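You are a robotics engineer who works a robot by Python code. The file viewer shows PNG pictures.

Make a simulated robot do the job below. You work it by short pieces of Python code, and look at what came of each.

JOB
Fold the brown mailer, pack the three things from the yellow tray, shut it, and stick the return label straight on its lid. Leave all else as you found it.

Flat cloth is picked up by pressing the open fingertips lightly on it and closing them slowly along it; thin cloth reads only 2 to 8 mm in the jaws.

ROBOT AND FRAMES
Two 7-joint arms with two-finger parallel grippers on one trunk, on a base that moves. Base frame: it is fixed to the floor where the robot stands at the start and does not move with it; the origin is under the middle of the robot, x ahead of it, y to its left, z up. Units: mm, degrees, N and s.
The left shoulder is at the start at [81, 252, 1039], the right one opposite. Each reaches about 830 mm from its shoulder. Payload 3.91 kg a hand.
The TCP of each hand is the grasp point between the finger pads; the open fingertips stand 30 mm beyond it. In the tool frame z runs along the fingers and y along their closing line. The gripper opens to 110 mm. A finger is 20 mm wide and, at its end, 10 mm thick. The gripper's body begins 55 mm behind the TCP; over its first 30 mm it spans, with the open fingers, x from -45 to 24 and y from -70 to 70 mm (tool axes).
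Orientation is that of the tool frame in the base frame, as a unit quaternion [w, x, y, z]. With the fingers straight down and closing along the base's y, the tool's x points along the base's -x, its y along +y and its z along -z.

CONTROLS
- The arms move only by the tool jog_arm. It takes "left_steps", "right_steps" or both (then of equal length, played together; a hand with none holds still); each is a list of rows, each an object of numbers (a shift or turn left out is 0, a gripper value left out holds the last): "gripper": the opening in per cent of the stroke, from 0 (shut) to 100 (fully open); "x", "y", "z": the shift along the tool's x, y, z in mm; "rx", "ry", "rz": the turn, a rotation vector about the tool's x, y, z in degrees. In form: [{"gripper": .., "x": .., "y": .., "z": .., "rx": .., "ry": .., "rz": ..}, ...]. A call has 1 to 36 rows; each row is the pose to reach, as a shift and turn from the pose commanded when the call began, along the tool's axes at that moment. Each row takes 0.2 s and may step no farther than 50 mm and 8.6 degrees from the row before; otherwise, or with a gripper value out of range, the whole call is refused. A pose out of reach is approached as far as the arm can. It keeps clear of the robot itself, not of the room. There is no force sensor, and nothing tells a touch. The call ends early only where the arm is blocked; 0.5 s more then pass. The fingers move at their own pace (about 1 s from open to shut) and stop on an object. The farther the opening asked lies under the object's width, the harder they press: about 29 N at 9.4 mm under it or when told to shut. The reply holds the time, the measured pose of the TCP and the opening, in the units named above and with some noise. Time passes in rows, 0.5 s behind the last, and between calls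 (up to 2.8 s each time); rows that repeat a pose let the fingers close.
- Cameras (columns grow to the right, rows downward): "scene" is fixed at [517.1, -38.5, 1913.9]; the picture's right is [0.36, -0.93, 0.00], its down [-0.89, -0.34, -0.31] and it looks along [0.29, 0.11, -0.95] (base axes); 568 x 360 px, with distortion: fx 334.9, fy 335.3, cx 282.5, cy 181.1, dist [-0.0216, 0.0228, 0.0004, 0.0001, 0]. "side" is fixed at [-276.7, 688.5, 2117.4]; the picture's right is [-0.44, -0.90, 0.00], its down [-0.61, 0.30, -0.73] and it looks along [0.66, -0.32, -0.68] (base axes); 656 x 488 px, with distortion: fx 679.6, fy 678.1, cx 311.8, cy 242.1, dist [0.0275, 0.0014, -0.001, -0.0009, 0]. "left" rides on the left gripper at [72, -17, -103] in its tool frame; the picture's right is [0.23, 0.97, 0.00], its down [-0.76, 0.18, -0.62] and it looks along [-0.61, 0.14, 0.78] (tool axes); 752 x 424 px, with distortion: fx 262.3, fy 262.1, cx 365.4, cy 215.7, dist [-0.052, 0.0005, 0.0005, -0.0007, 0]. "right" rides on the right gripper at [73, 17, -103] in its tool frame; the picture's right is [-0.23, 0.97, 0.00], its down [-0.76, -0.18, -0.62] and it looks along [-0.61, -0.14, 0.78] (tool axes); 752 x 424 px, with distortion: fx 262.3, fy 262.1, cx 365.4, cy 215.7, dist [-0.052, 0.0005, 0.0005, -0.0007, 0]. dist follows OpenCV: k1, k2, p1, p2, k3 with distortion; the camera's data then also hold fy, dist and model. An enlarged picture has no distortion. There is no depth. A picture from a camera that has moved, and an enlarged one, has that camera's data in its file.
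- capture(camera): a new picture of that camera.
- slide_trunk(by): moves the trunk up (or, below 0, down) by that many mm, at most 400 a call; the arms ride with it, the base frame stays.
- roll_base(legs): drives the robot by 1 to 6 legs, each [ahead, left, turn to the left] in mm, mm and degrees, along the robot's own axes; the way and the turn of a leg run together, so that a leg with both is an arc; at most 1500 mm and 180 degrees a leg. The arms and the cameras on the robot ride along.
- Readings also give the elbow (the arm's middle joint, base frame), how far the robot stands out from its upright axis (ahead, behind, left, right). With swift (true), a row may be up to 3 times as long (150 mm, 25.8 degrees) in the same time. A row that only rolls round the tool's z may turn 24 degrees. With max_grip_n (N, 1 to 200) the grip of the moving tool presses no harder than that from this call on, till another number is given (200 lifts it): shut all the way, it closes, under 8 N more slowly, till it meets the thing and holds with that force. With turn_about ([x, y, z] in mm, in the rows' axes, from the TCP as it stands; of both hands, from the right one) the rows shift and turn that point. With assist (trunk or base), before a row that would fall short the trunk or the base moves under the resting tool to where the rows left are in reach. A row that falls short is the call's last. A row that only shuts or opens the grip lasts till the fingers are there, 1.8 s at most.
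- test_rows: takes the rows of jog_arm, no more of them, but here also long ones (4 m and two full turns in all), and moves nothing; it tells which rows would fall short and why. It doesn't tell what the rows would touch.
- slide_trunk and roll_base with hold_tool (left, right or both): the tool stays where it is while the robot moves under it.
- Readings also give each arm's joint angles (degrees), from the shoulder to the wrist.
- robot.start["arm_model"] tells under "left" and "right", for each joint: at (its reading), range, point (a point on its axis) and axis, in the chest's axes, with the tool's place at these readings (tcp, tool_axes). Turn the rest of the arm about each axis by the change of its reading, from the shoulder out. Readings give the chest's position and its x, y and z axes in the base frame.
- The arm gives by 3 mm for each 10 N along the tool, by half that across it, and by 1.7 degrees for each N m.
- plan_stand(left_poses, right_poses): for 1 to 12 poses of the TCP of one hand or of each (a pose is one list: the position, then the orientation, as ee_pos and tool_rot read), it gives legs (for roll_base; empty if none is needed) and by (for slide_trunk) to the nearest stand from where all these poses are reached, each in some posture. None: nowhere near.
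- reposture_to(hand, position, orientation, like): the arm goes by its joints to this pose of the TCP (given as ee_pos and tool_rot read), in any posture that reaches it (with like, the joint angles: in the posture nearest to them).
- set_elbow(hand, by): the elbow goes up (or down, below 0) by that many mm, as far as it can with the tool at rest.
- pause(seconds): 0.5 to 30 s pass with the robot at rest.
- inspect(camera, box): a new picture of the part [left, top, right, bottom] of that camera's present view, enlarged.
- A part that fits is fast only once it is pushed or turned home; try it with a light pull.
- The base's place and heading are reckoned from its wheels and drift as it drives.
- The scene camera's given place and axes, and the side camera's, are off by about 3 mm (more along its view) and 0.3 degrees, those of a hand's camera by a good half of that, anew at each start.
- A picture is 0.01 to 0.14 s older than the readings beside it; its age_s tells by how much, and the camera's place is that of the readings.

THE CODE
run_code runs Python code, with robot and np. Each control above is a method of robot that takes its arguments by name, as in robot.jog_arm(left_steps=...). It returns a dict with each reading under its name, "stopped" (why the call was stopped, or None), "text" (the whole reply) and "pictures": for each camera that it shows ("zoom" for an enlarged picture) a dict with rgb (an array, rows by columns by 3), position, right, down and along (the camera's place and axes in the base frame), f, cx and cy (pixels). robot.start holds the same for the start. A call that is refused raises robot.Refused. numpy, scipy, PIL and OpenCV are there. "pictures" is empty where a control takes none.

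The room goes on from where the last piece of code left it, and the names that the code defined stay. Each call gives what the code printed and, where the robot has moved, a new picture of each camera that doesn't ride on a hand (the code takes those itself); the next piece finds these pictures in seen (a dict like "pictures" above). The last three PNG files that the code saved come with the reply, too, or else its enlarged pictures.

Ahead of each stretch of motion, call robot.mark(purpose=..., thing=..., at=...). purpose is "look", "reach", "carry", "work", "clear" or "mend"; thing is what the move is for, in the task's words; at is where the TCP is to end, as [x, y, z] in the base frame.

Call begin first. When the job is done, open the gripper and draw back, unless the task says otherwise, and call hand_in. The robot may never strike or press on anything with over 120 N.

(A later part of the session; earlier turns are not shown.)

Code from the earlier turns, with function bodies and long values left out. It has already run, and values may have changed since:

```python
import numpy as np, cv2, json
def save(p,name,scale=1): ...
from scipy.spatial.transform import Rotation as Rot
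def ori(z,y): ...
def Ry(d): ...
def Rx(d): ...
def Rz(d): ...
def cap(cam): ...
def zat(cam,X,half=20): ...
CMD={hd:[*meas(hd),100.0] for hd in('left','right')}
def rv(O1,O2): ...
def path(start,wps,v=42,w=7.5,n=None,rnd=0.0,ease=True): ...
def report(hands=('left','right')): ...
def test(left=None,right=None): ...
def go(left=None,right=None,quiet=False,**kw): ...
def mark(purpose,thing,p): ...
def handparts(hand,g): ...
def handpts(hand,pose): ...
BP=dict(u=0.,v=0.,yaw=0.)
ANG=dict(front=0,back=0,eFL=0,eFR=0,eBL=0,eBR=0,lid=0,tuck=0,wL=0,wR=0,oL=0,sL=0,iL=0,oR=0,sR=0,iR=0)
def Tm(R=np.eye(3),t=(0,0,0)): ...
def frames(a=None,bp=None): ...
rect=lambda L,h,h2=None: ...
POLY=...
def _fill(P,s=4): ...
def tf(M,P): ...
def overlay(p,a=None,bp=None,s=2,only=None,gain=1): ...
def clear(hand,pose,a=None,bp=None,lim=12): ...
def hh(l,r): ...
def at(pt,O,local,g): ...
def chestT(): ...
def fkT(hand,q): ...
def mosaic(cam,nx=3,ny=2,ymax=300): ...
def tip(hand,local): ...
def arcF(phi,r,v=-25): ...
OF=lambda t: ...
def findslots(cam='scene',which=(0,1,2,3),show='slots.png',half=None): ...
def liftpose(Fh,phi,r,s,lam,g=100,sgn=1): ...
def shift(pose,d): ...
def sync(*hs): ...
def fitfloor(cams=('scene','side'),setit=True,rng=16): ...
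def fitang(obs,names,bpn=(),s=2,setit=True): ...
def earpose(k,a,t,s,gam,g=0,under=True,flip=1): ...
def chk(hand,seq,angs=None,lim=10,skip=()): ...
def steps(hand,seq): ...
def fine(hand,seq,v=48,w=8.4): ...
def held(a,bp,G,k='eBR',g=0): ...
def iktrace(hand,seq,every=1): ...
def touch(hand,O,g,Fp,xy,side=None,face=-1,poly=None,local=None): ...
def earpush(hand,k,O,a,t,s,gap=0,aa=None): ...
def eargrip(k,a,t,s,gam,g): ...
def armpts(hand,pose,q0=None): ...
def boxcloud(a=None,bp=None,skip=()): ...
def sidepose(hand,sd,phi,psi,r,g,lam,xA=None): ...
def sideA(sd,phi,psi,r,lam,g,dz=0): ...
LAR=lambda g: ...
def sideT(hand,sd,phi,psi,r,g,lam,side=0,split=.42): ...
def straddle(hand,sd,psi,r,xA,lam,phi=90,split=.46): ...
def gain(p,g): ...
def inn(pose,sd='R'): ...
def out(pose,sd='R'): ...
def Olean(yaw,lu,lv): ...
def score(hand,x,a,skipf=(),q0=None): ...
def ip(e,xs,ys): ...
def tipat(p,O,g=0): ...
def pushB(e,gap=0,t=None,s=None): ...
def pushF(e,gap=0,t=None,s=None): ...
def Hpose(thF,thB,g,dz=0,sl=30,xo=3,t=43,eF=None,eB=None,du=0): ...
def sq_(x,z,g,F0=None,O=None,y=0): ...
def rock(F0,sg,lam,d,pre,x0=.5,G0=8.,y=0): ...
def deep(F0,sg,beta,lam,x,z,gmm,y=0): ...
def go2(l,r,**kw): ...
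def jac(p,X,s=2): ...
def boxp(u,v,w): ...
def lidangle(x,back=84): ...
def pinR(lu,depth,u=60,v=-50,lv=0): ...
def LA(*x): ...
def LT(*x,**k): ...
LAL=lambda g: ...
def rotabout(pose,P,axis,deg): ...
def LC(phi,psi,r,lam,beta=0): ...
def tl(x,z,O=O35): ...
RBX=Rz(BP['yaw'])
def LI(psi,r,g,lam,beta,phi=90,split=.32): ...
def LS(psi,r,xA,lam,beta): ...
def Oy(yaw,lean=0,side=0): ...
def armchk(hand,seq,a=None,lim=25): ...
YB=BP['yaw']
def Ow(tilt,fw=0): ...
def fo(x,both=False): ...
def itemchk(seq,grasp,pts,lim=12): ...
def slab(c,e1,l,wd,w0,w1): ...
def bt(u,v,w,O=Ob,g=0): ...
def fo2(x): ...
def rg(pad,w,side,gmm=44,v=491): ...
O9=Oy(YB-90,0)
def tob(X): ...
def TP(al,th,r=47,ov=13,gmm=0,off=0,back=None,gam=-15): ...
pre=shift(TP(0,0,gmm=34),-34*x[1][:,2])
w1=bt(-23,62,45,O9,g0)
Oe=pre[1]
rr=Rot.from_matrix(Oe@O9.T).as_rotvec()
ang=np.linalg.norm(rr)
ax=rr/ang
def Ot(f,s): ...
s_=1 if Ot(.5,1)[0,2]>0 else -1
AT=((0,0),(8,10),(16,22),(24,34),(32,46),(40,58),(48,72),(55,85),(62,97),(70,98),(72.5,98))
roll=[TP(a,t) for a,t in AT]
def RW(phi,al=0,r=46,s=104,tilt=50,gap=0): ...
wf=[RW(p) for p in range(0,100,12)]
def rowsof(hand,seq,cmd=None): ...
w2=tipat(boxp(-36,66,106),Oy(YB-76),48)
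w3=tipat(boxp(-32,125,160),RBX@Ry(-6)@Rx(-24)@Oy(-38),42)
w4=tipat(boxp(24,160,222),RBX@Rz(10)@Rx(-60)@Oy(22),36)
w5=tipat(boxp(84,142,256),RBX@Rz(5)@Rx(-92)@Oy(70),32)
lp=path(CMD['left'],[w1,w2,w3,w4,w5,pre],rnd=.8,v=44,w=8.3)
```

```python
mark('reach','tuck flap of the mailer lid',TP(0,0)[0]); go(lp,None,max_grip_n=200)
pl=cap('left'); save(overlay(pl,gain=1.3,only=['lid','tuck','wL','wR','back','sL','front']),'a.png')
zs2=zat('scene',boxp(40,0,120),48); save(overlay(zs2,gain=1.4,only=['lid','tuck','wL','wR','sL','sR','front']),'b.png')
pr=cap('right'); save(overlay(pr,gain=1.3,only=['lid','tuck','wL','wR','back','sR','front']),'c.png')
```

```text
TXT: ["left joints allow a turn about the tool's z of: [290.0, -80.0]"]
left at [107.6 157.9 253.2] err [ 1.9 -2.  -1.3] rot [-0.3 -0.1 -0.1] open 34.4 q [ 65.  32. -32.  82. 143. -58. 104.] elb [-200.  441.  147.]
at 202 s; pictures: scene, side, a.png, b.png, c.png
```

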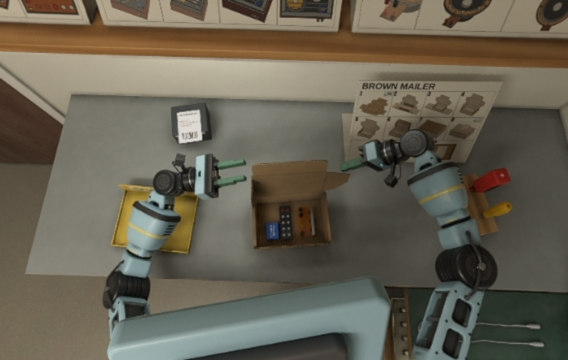

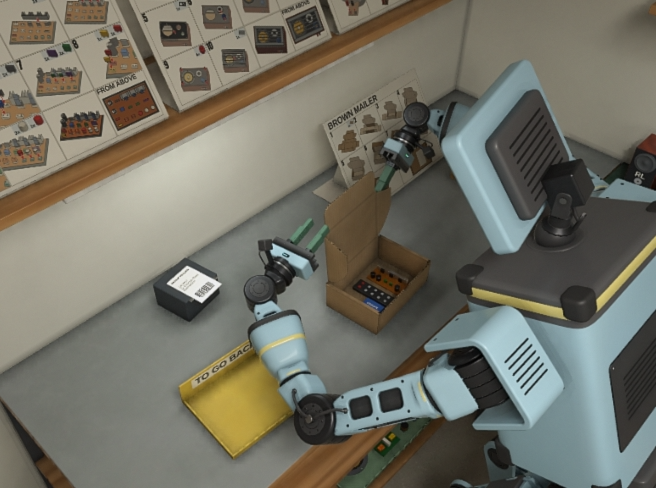

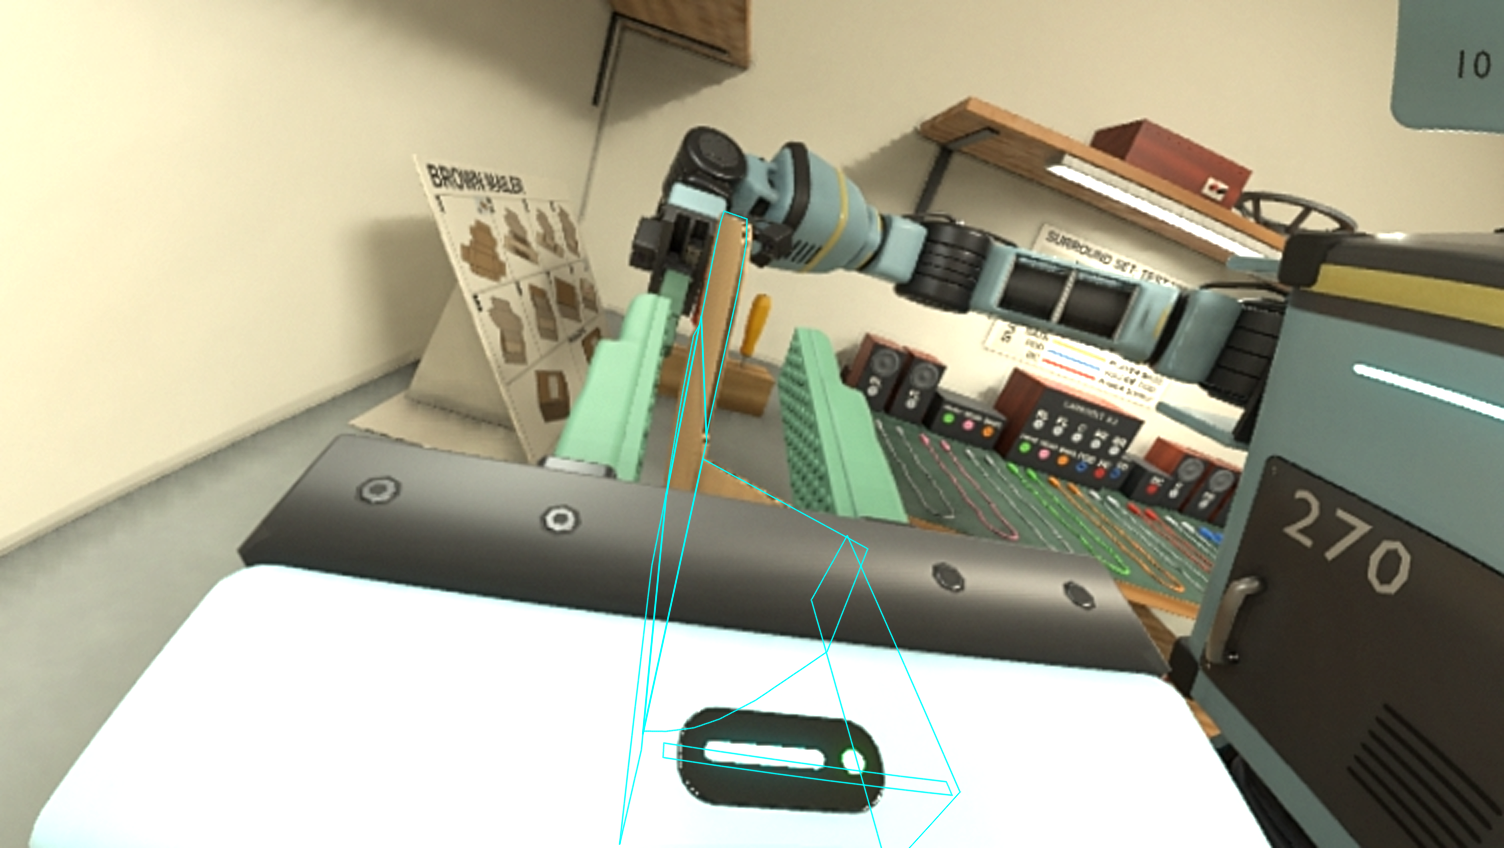

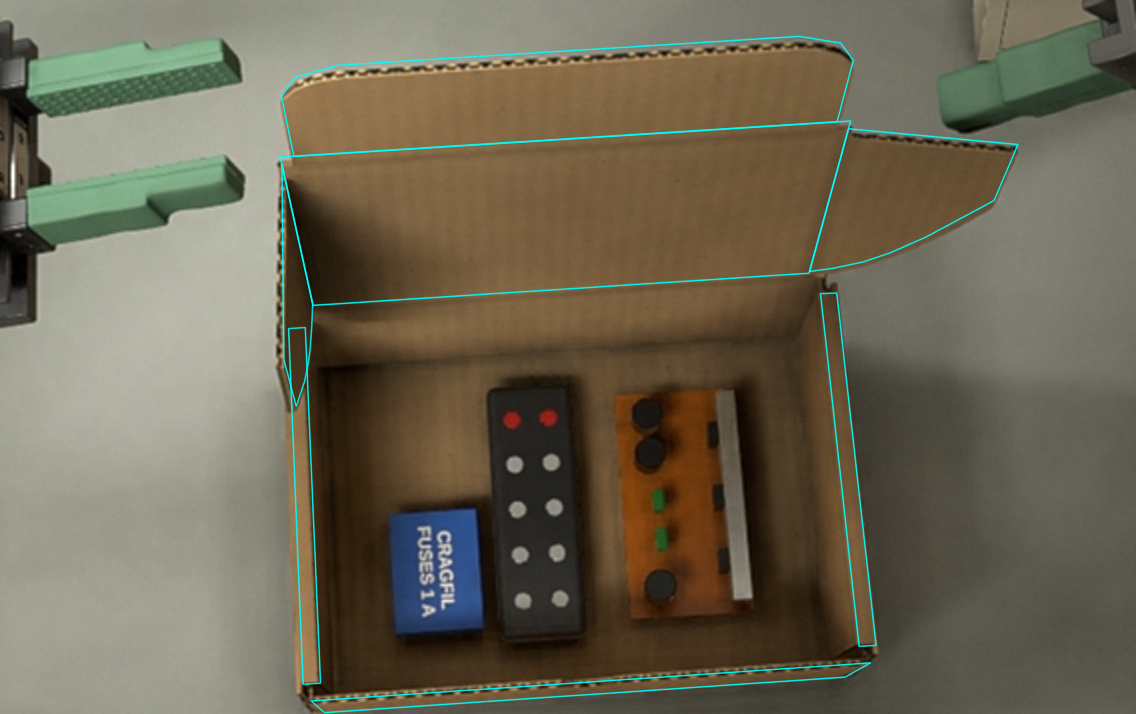

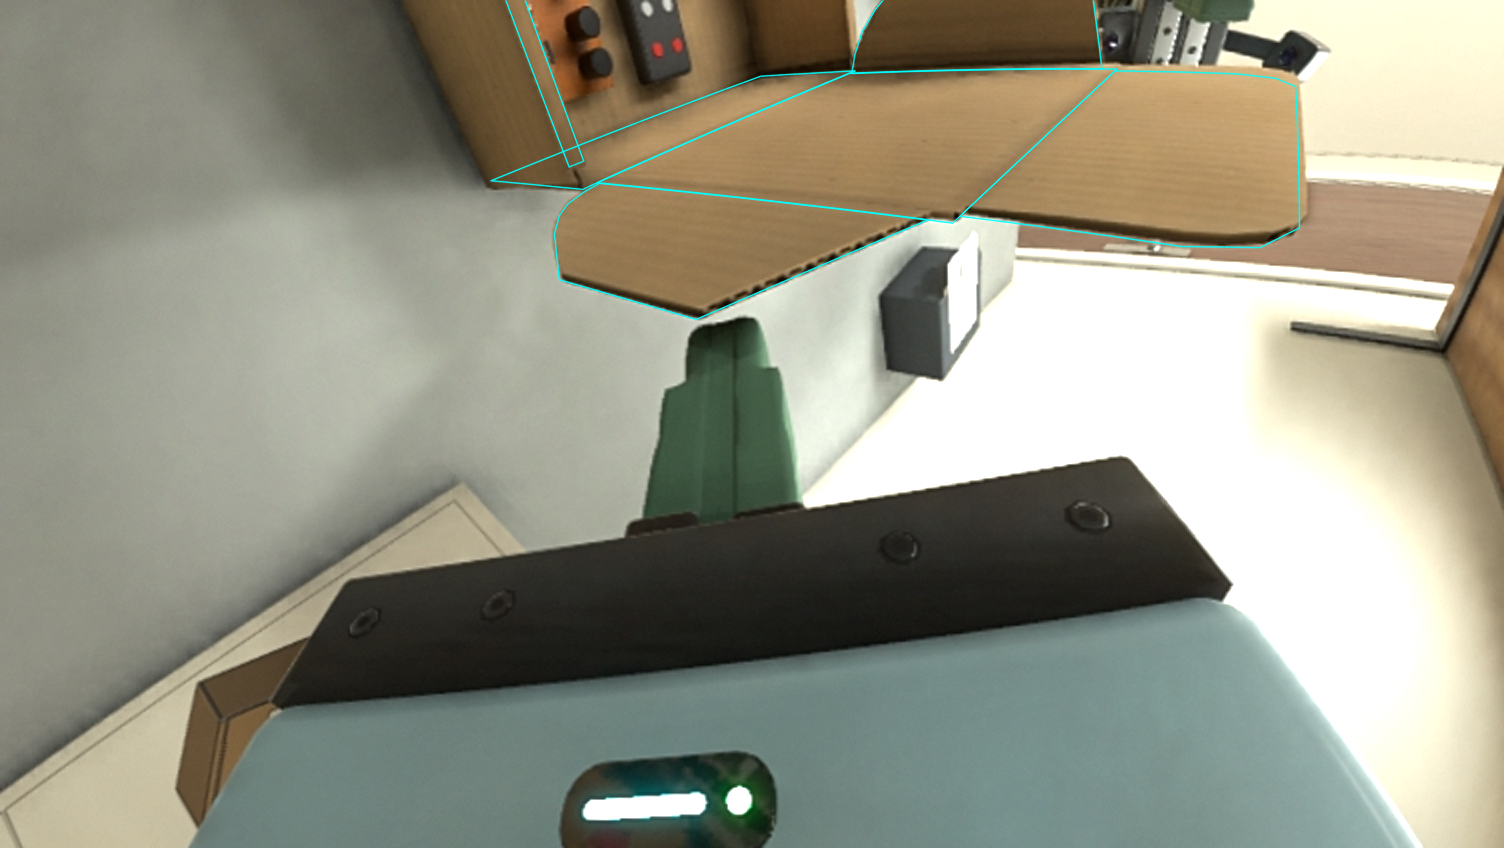

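```python
ANG.update(lid=0,wL=86); BP['v']+=.7
sync()
G=TP(0,0); O_=G[1]
lp=[shift(TP(0,0,gmm=26),-20*O_[:,2]),shift(TP(0,0,gmm=18),-6*O_[:,2]),TP(0,0,gmm=13),G]
mark('reach','tuck flap of the mailer lid',G[0]); go(lp,None,max_grip_n=20)
rp=[RW(p) for p in(0,9,22,36,50,64,77,88,96)]
print(steps('right',rp))
mark('work','right wing of the mailer lid',rp[-1][0]); go(None,rp); report(['left'])
ANG.update(wR=96)
pl=cap('left'); save(overlay(pl,gain=1.3,only=['lid','tuck','wL','wR','back','sL','front']),'a.png')
zs2=zat('scene',boxp(40,0,120),48); save(overlay(zs2,gain=1.4,only=['lid','tuck','wL','wR','sL','sR','front']),'b.png')
pr=cap('right'); save(overlay(pr,gain=1.3,only=['lid','tuck','wL','wR','back','sR','front']),'c.png')
```

```text
TXT: ["left joints allow a turn about the tool's z of: [290.0, -80.0]"]
left at [108.8 129.3 263.1] err [-1.   1.3 -0.2] rot [ 0.  -0.2  0.2] open 1.8 q [ 67.  29. -34.  83. 141. -54. 106.] elb [-192.  428.  146.]
('max step', np.float64(12.9), np.float64(0.3))
TXT: ["right joints allow a turn about the tool's z of: [170.0, -200.0]"]
right at [  83.2 -123.3  201.4] err [ 2.6  0.6 -0.9] rot [ 0.4 -0.2  0.1] open 0.0 q [106.  44. -82.  83. 129. -67.  24.] elb [-160. -434.  316.]
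left at [108.6 129.9 265. ] err [-1.2  1.9  1.7] rot [-0.2 -0.   0. ] open 5.0 q [ 67.  29. -34.  83. 141. -54. 106.] elb [-190.  427.  144.]
at 206 s; pictures: scene, side, a.png, b.png, c.png
```

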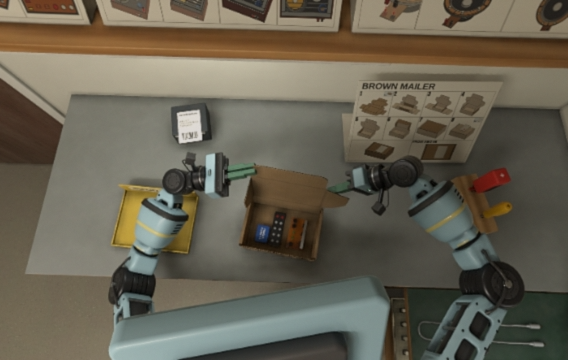

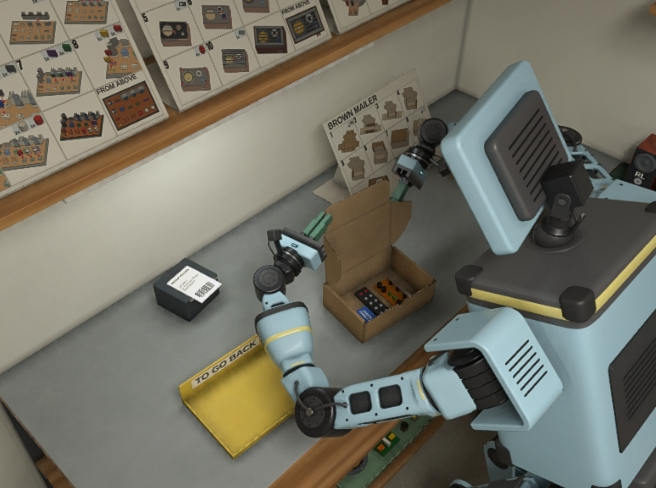

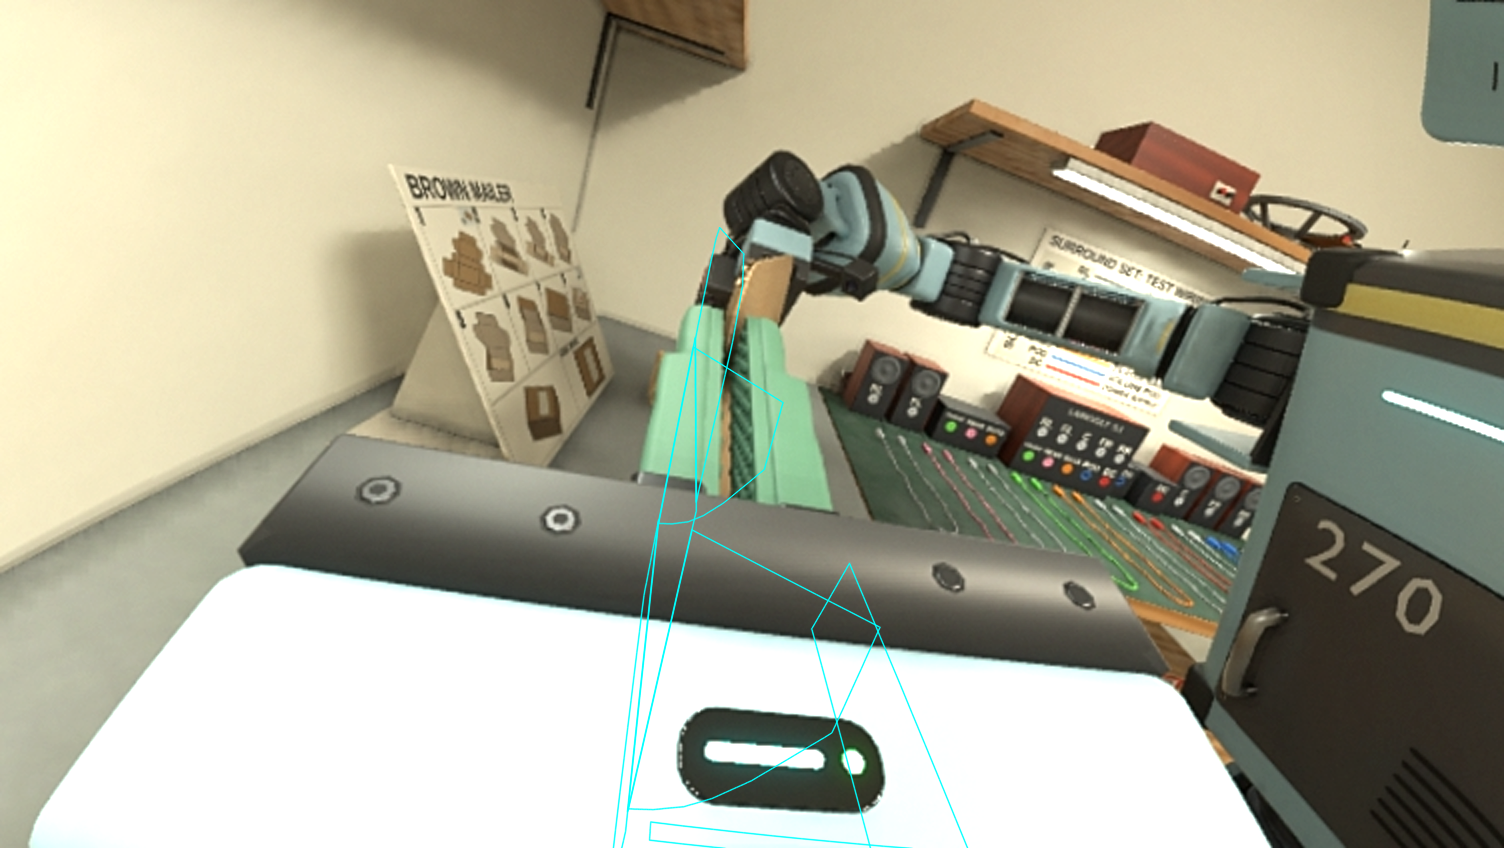

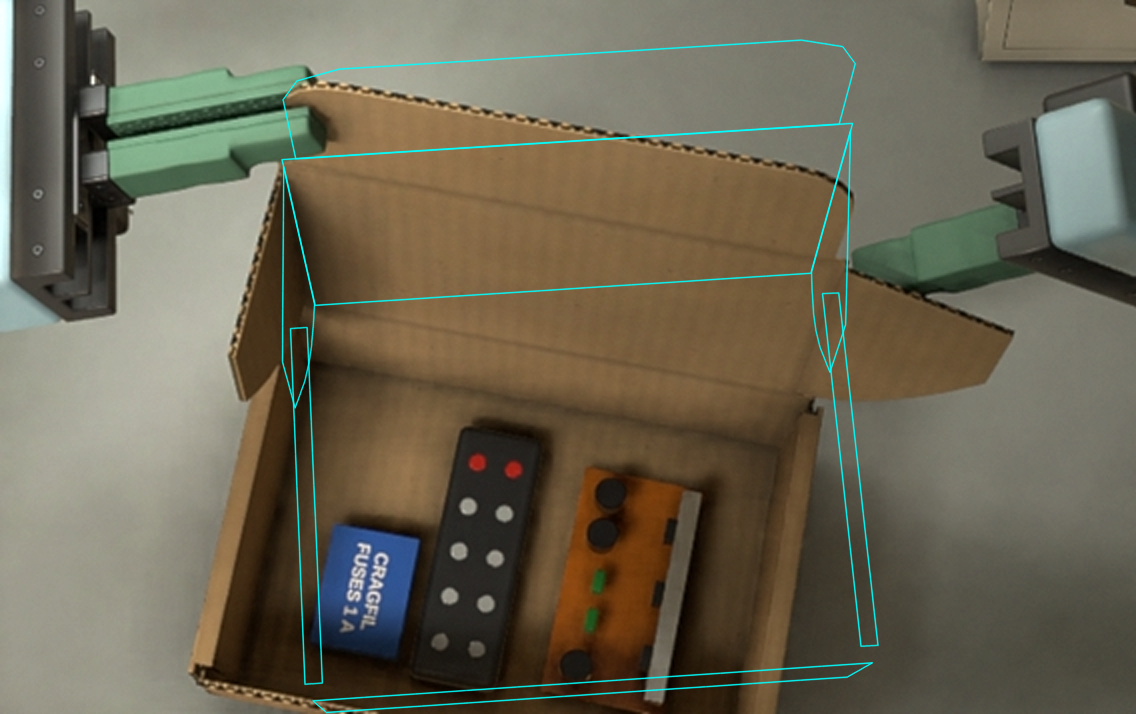

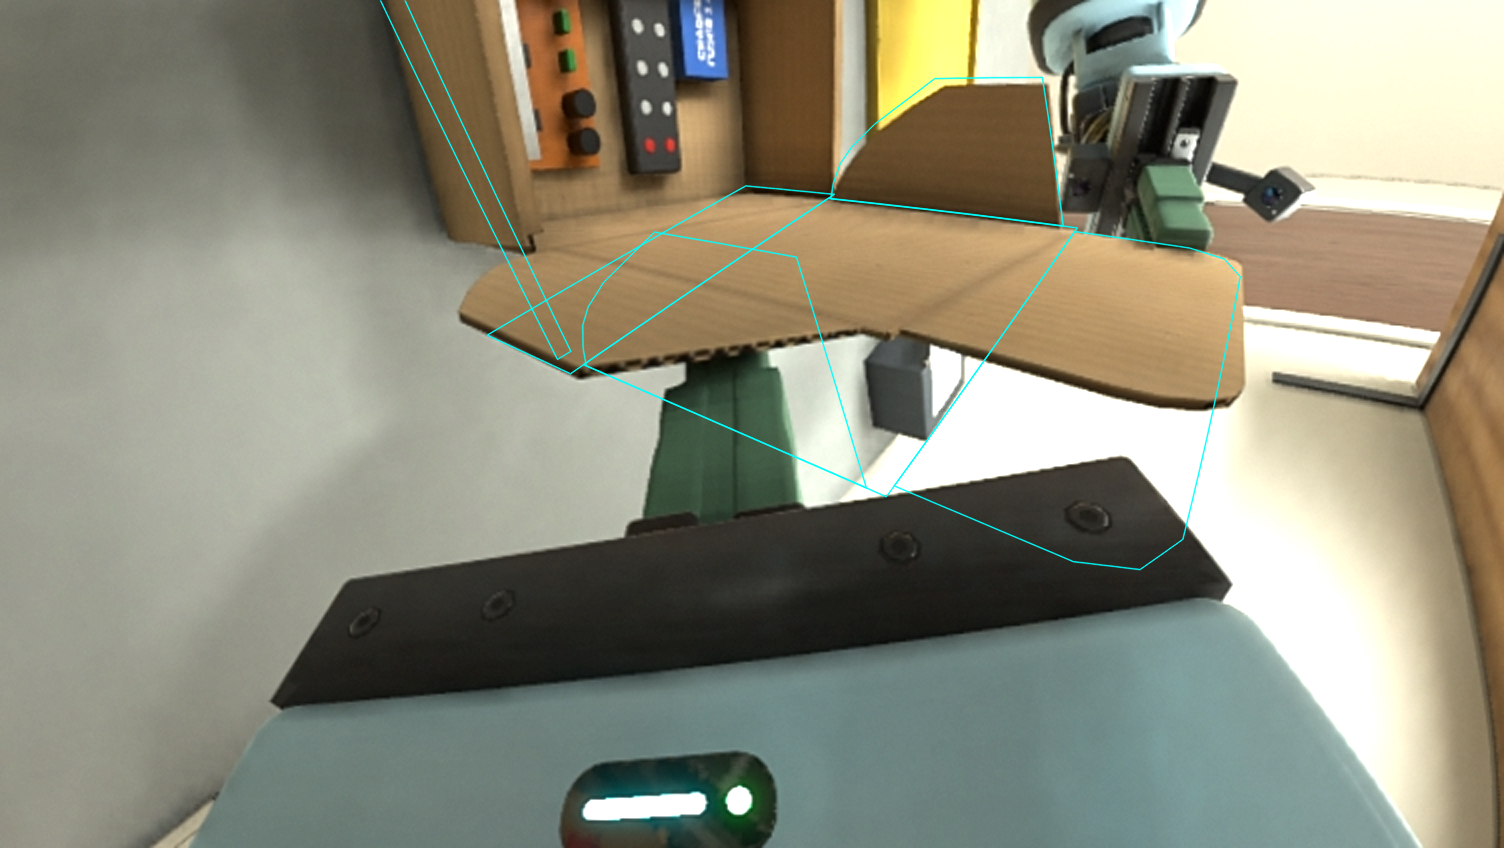

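```python
zs2=zat('scene',boxp(10,0,110),54); save(gain(zs2,1.5),'b.png',2)
zd=zat('side',boxp(10,0,140),88); save(gain(zd,1.4),'a.png',2)
pr=cap('right'); save(gain(pr,1.2),'c.png',2)
```

```text
at 206 s; pictures: b.png, a.png, c.png
```

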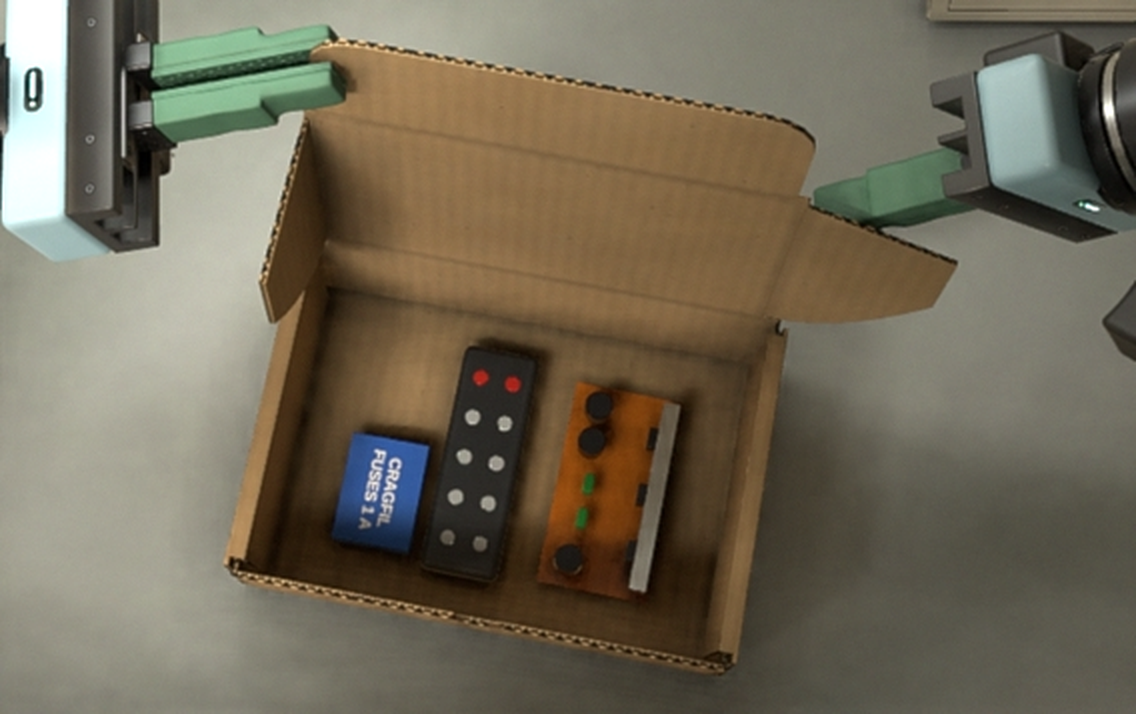

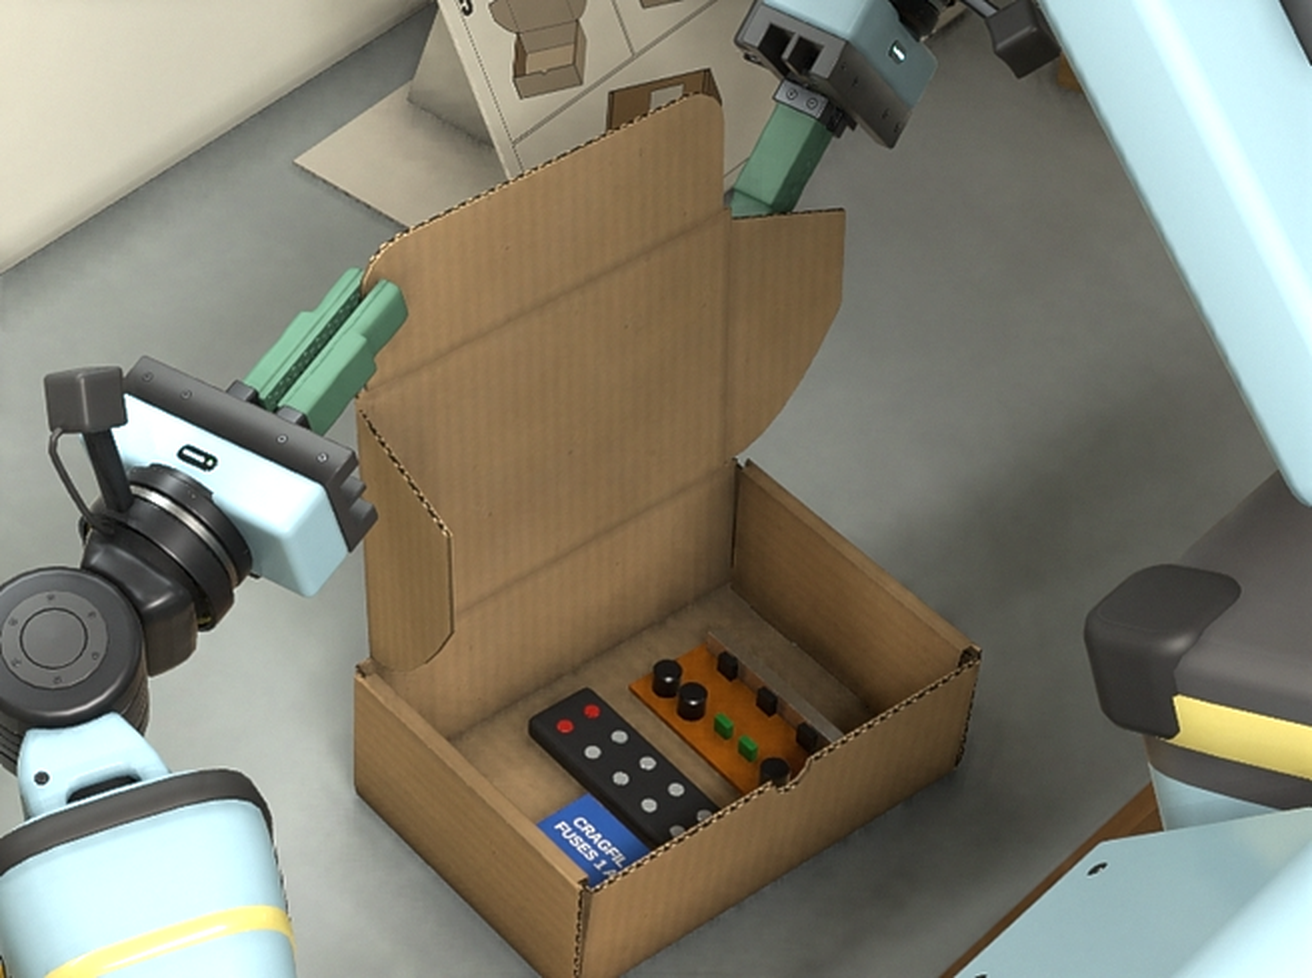

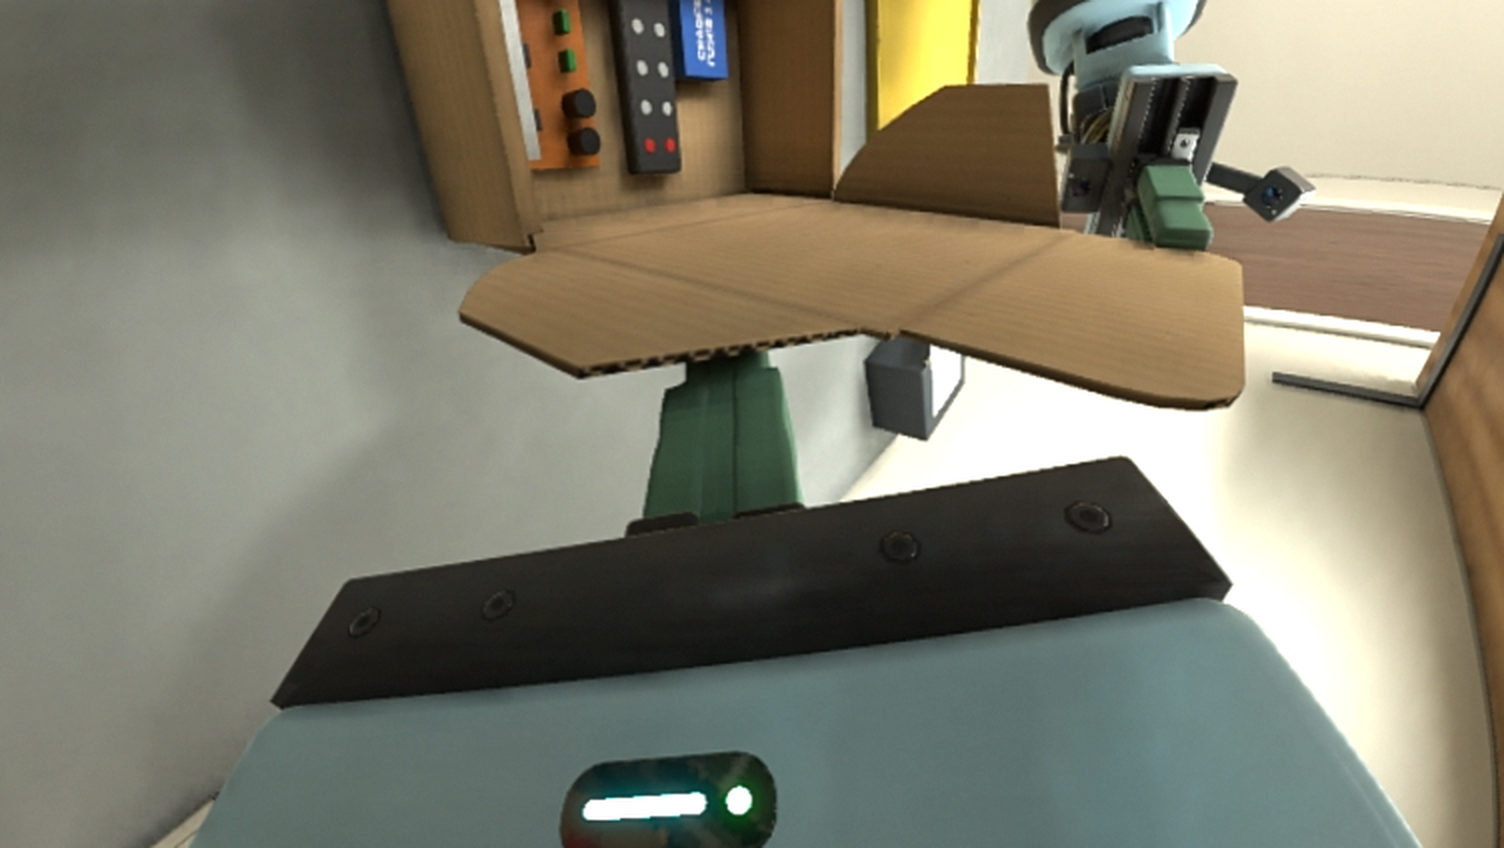

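```python
obs=[(zs2,(234,574),'front',(76.7,-112.7)),(zs2,(727,670),'front',(76.7,112.7)),(zs2,(957,263),'wR',(67.5,119)),(zs2,(934,306),'wR',(67.5,66)),(zs2,(263,280),'wL',(67.5,-119)),(zs2,(272,321),'wL',(67.5,-66)),(zs2,(808,198),'lid',(149.7,-105)),(zs2,(778,319),'back',(76.7,-112.7)),
(zd,(585,890),'front',(76.7,-112.7)),(zd,(976,655),'front',(76.7,112.7)),(zd,(845,210),'wR',(67.5,119)),(zd,(842,299),'wR',(67.5,66)),(zd,(449,533),'wL',(67.5,-119)),(zd,(452,633),'wL',(67.5,-66)),(zd,(359,398),'lid',(149.7,105)),(zd,(730,209),'lid',(149.7,-105)),(zd,(357,792),'floor',(76.7,116.8)),
(pr,(582,374),'wR',(67.5,119)),(pr,(461,316),'wR',(67.5,66)),(pr,(1048,84),'wL',(67.5,-119)),(pr,(947,86),'wL',(67.5,-66)),(pr,(449,238),'floor',(76.7,-116.8)),(pr,(1243,385),'tuck',(71,-79)),(pr,(1242,268),'tuck',(71,79))]
BP0=dict(BP); BP.update(yaw=-6,u=0,v=18); ANG.update(wR=5)
fitang(obs,['front','back','lid','tuck','wL','wR'],['u','v','yaw','rx','ry'])
save(overlay(zs2,gain=1.4,only=['lid','tuck','wL','wR','sL','sR','front']),'b.png'); save(overlay(pr,gain=1.2,only=['lid','tuck','wL','wR','back','sR','front']),'c.png')
print(tf(np.linalg.inv(frames()['wR']),tip('right',[10,0,30])))
```

```text
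{'front': 85.1, 'back': 87.5, 'lid': -1.5, 'tuck': -0.9, 'wL': 86.0, 'wR': 2.6, 'u': -0.4, 'v': 28.5, 'yaw': -9.2, 'rx': -0.1, 'ry': 0.8} res mm [-0.8 -2.1 -1.  -1.2  0.2 -0.8 -0.2 -1.7 -0.3 -0.7  0.5 -0.9  0.2 -0.1  1.5 -0.6  2.8 -0.7  1.8  0.8 -0.1 -0.7 -0.8  0.9 -0.3  1.1 -0.2 -1.1 -1.2
 -0.8  0.4 -0.9 -1.5 -0.9 -0.3 -1.4 -0.1 -1.3  0.3 -1.  -0.4 -1.8 -0.2 -1.1  0.2  0.4 -1.3 -0.8]
[ 12.3 108.   -1.3]
at 206 s; pictures: b.png, c.png
```

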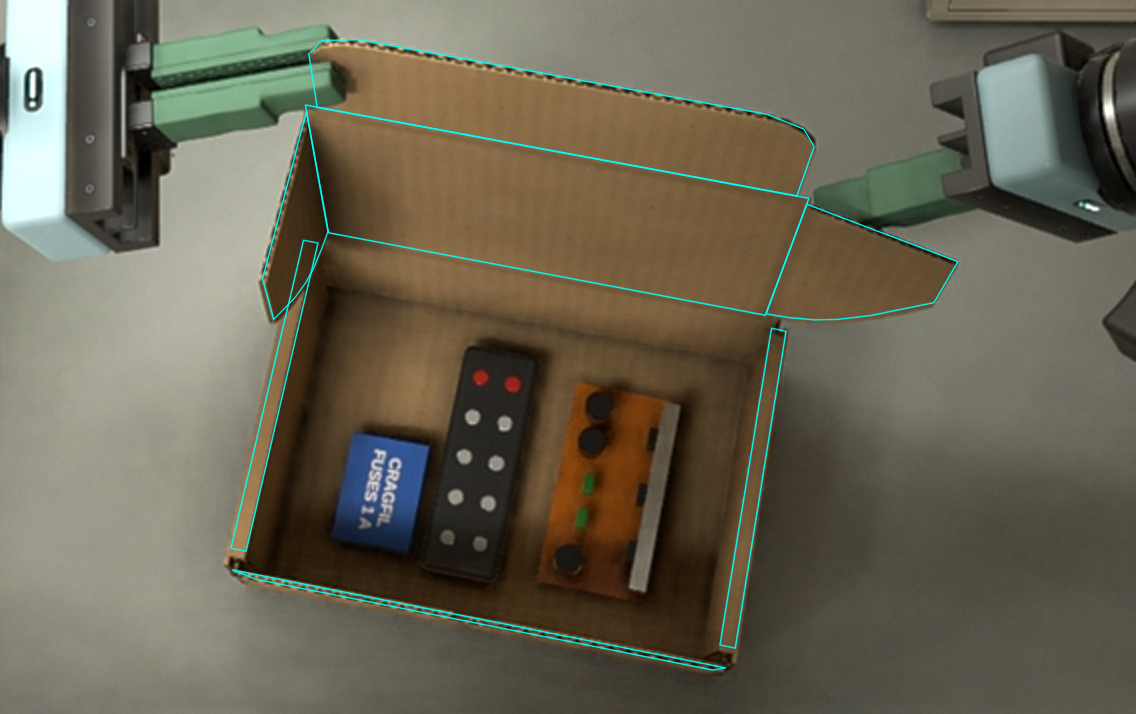

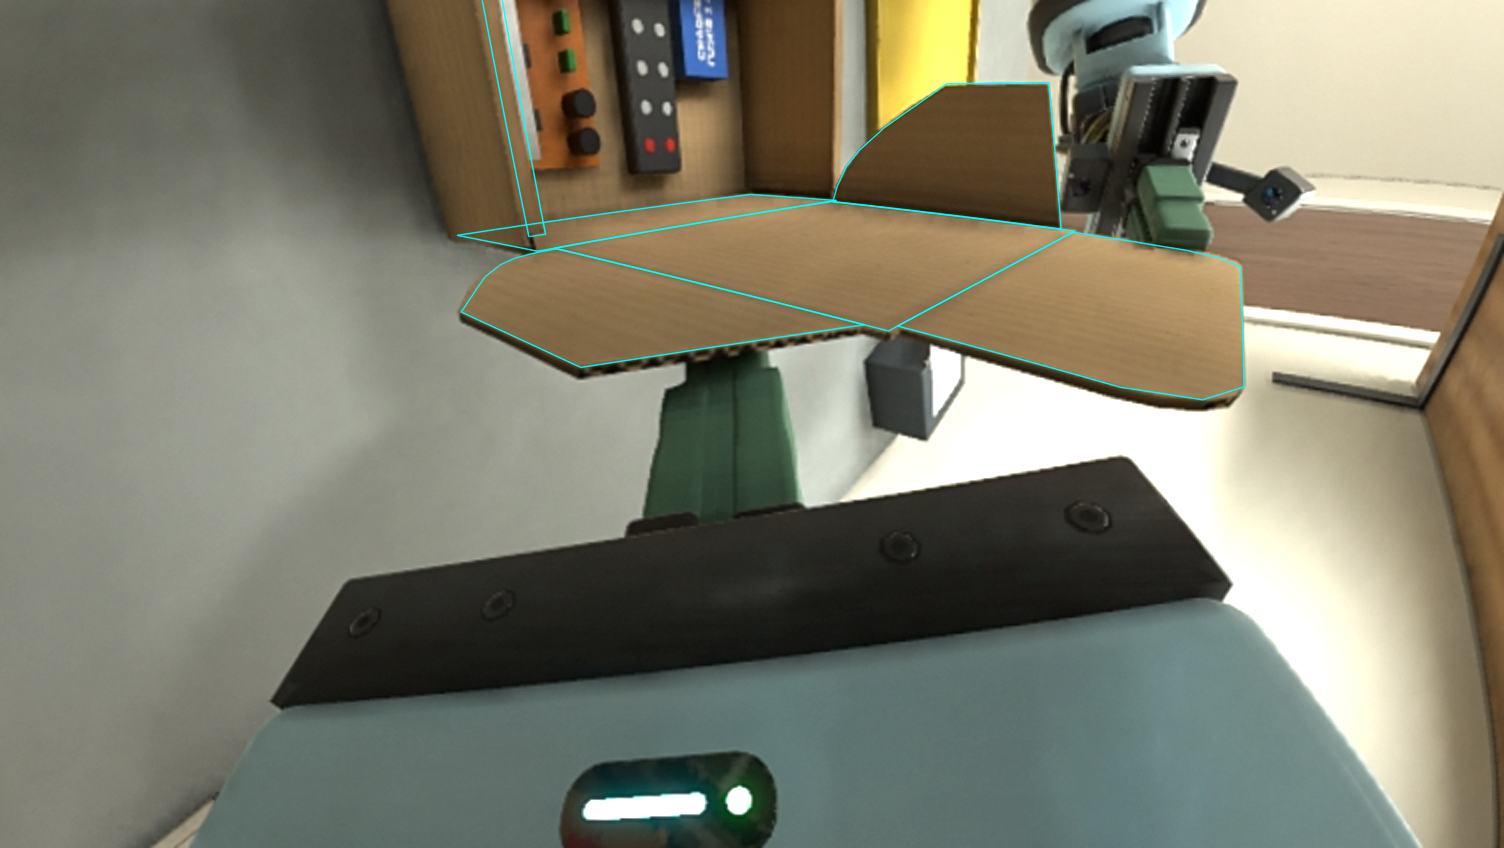

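```python
BP.update(rx=0,ry=0); fitang(obs,['front','back','lid','tuck','wL','wR'],['u','v','yaw'])
RBX=Rz(BP['yaw']); YB=BP['yaw']
Ft=frames()['tuck']; print('left tip in tuck frame',tf(np.linalg.inv(Ft),tip('left',[0,0,30])).round(1))
al0,th0=ANG['lid'],ANG['tuck']
def RW(phi,r=55,s=100,tilt=50,gap=0,fw=None):
    Fw=frames({'wR':phi})['wR']; fw=np.interp(phi,[0,70,165],[0,4,32]) if fw is None else fw
    O=RBX@Rz(-fw*1.2)@Rx(tilt)@ori([0,0,-1],[0,1,0])
    return shift(touch('right',O,0,Fw,(r,s),poly=POLY['wR']),-gap*Fw[:3,2])
lp=[TP(al0,th0,r=47.5,ov=14,gmm=12)]
lp=path(CMD['left'],[TP(al0,th0,r=47.5,ov=16,gmm=16),TP(al0,th0,r=53,ov=44,gmm=11)],n=5,ease=False)
lp=[(x[0],x[1],max(x[2],11/1.1)) for x in lp]+[TP(al0,th0,r=53,ov=44)]
rp=path(CMD['right'],[RW(3,r=30,gap=6),RW(3,gap=4)],n=5,ease=False)
print(steps('left',lp),steps('right',rp)); chk('left',lp[-1:],lim=30); chk('right',rp,lim=6)
PH=(3,14,28,42,56,70,84,98,112,125,137,148,157,165)
wf=[RW(p) for p in PH]
for p,x in zip(PH,wf): print(p,tob(x[0]+30*x[1][:,2]).round(),{k:v for k,v in clear('right',x,{'wR':p},lim=25).items() if k!='fing:wR'})
print(hh(lp[-1:],wf)); test(lp,rp+wf)
```

```text
{'front': 86.8, 'back': 85.3, 'lid': 0.3, 'tuck': -2.2, 'wL': 86.0, 'wR': 3.0, 'u': -1.1, 'v': 28.9, 'yaw': -9.1} res mm [-0.7 -2.1 -1.1 -1.5  0.3 -0.5 -0.2 -1.9 -0.4 -0.4  0.5 -1.2  0.4  0.1  1.6 -1.8  2.6 -0.3  1.4  1.5  0.3 -1.  -0.8  0.3  0.   0.8 -0.3 -1.6 -0.7
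 -1.5  0.9 -1.4 -1.2 -1.1  0.  -1.8  0.4 -1.2  1.3 -1.7  0.3 -1.7  0.4 -2.   1.4  1.3  0.6 -0.2]
left tip in tuck frame [48.6 89.2 -0.5]
('max step', np.float64(22.4), np.float64(4.0)) ('max step', np.float64(21.9), np.float64(3.9))
   0 {'fing:lid': 28.5, 'fing:tuck': 0.1, 'body:lid': 28.0, 'body:tuck': 20.5}
   0 {'fing:wR': 0.9}
   1 {'fing:wR': 2.4}
   2 {'fing:wR': 5.4}
   4 {'fing:wR': 5.3}
3 [ 100. -161.  174.] {}
14 [  90. -162.  175.] {}
28 [  77. -160.  176.] {}
42 [  64. -155.  177.] {}
56 [  52. -146.  178.] {}
70 [  43. -135.  179.] {}
84 [  37. -121.  179.] {}
98 [  35. -106.  179.] {}
112 [ 37. -92. 179.] {}
125 [ 40. -81. 179.] {}
137 [ 46. -72. 178.] {}
148 [ 52. -64. 178.] {}
157 [ 59. -59. 177.] {'fing:lid': 20.8}
165 [ 65. -55. 177.] {'fing:lid': 14.4}
[224. 225. 224. 220. 213. 203. 193. 181. 169. 159. 150. 142. 136. 132.]
test: every row is in reach
at 206 s; pictures: scene, side
```

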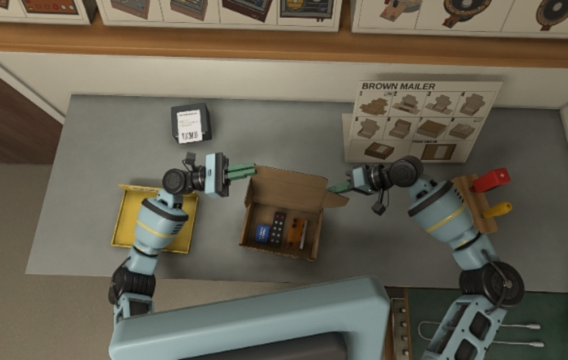

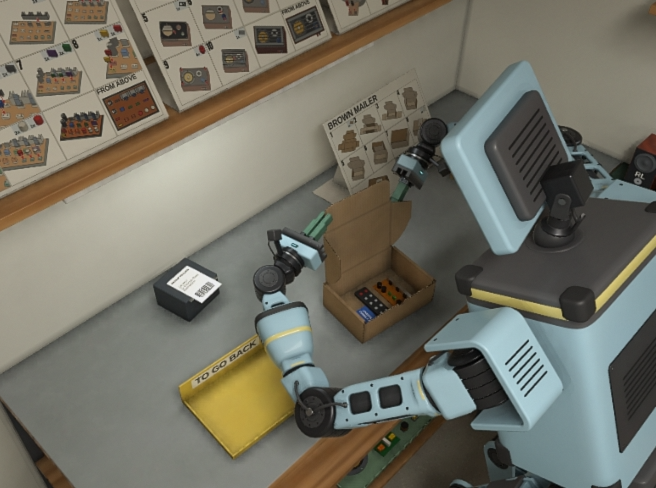

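```python
sync(); th0=-1; ANG['tuck']=-1
lp=path(CMD['left'],[TP(al0,th0,r=48,ov=15,gmm=16),TP(al0,th0,r=53,ov=44,gmm=11)],n=5,ease=False)
lp=[(x[0],x[1],max(x[2],12/1.1)) for x in lp]+[TP(al0,th0,r=53,ov=44)]
rp=path(CMD['right'],[RW(3,r=26,gap=8),RW(3,r=52,gap=4)],n=5,ease=False)
mark('mend','tuck flap of the mailer lid',lp[-1][0]); go(lp,rp,max_grip_n=200)
wf=[RW(p,r=52) for p in(4,14,26,39,52)]
mark('work','right wing of the mailer lid',RW(165,r=52)[0]); go(None,wf); report(['left'])
ANG.update(wR=52)
zs2=zat('scene',boxp(10,0,110),54); save(overlay(zs2,gain=1.4,only=['lid','tuck','wL','wR','sL','sR','front']),'b.png')
pr=cap('right'); save(overlay(pr,gain=1.2,only=['lid','tuck','wL','wR','back','sR','front']),'c.png')
```

```text
TXT: ["left joints allow a turn about the tool's z of: [290.0, -70.0]", "right joints allow a turn about the tool's z of: [160.0, -210.0]"]
left at [109.8  96.9 268. ] err [ 0.2 -0.3 -1.5] rot [0.2 0.2 0.1] open 2.2 q [ 75.  21. -37.  68. 143. -71. 105.] elb [-151.  382.  166.]
right at [  71.7 -167.   191.4] err [-1.3 -1.  -1.8] rot [-0.2 -0.2 -0.1] open 0.0 q [105.  55. -83.  95. 123. -55.  36.] elb [-207. -480.  315.]
TXT: ["right joints allow a turn about the tool's z of: [160.0, -220.0]"]
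right at [  28.4 -148.7  197.9] err [ 0.9 -0.6  1.2] rot [-0.2 -0.1  0.1] open 0.0 q [107.  60. -86. 109. 117. -47.  48.] elb [-231. -500.  324.]
left at [109.6  96.  267. ] err [-0.  -1.2 -2.5] rot [-0.9  0.  -0.5] open 2.2 q [ 76.  21. -37.  67. 144. -72. 106.] elb [-149.  380.  169.]
at 210 s; pictures: scene, side, b.png, c.png
```

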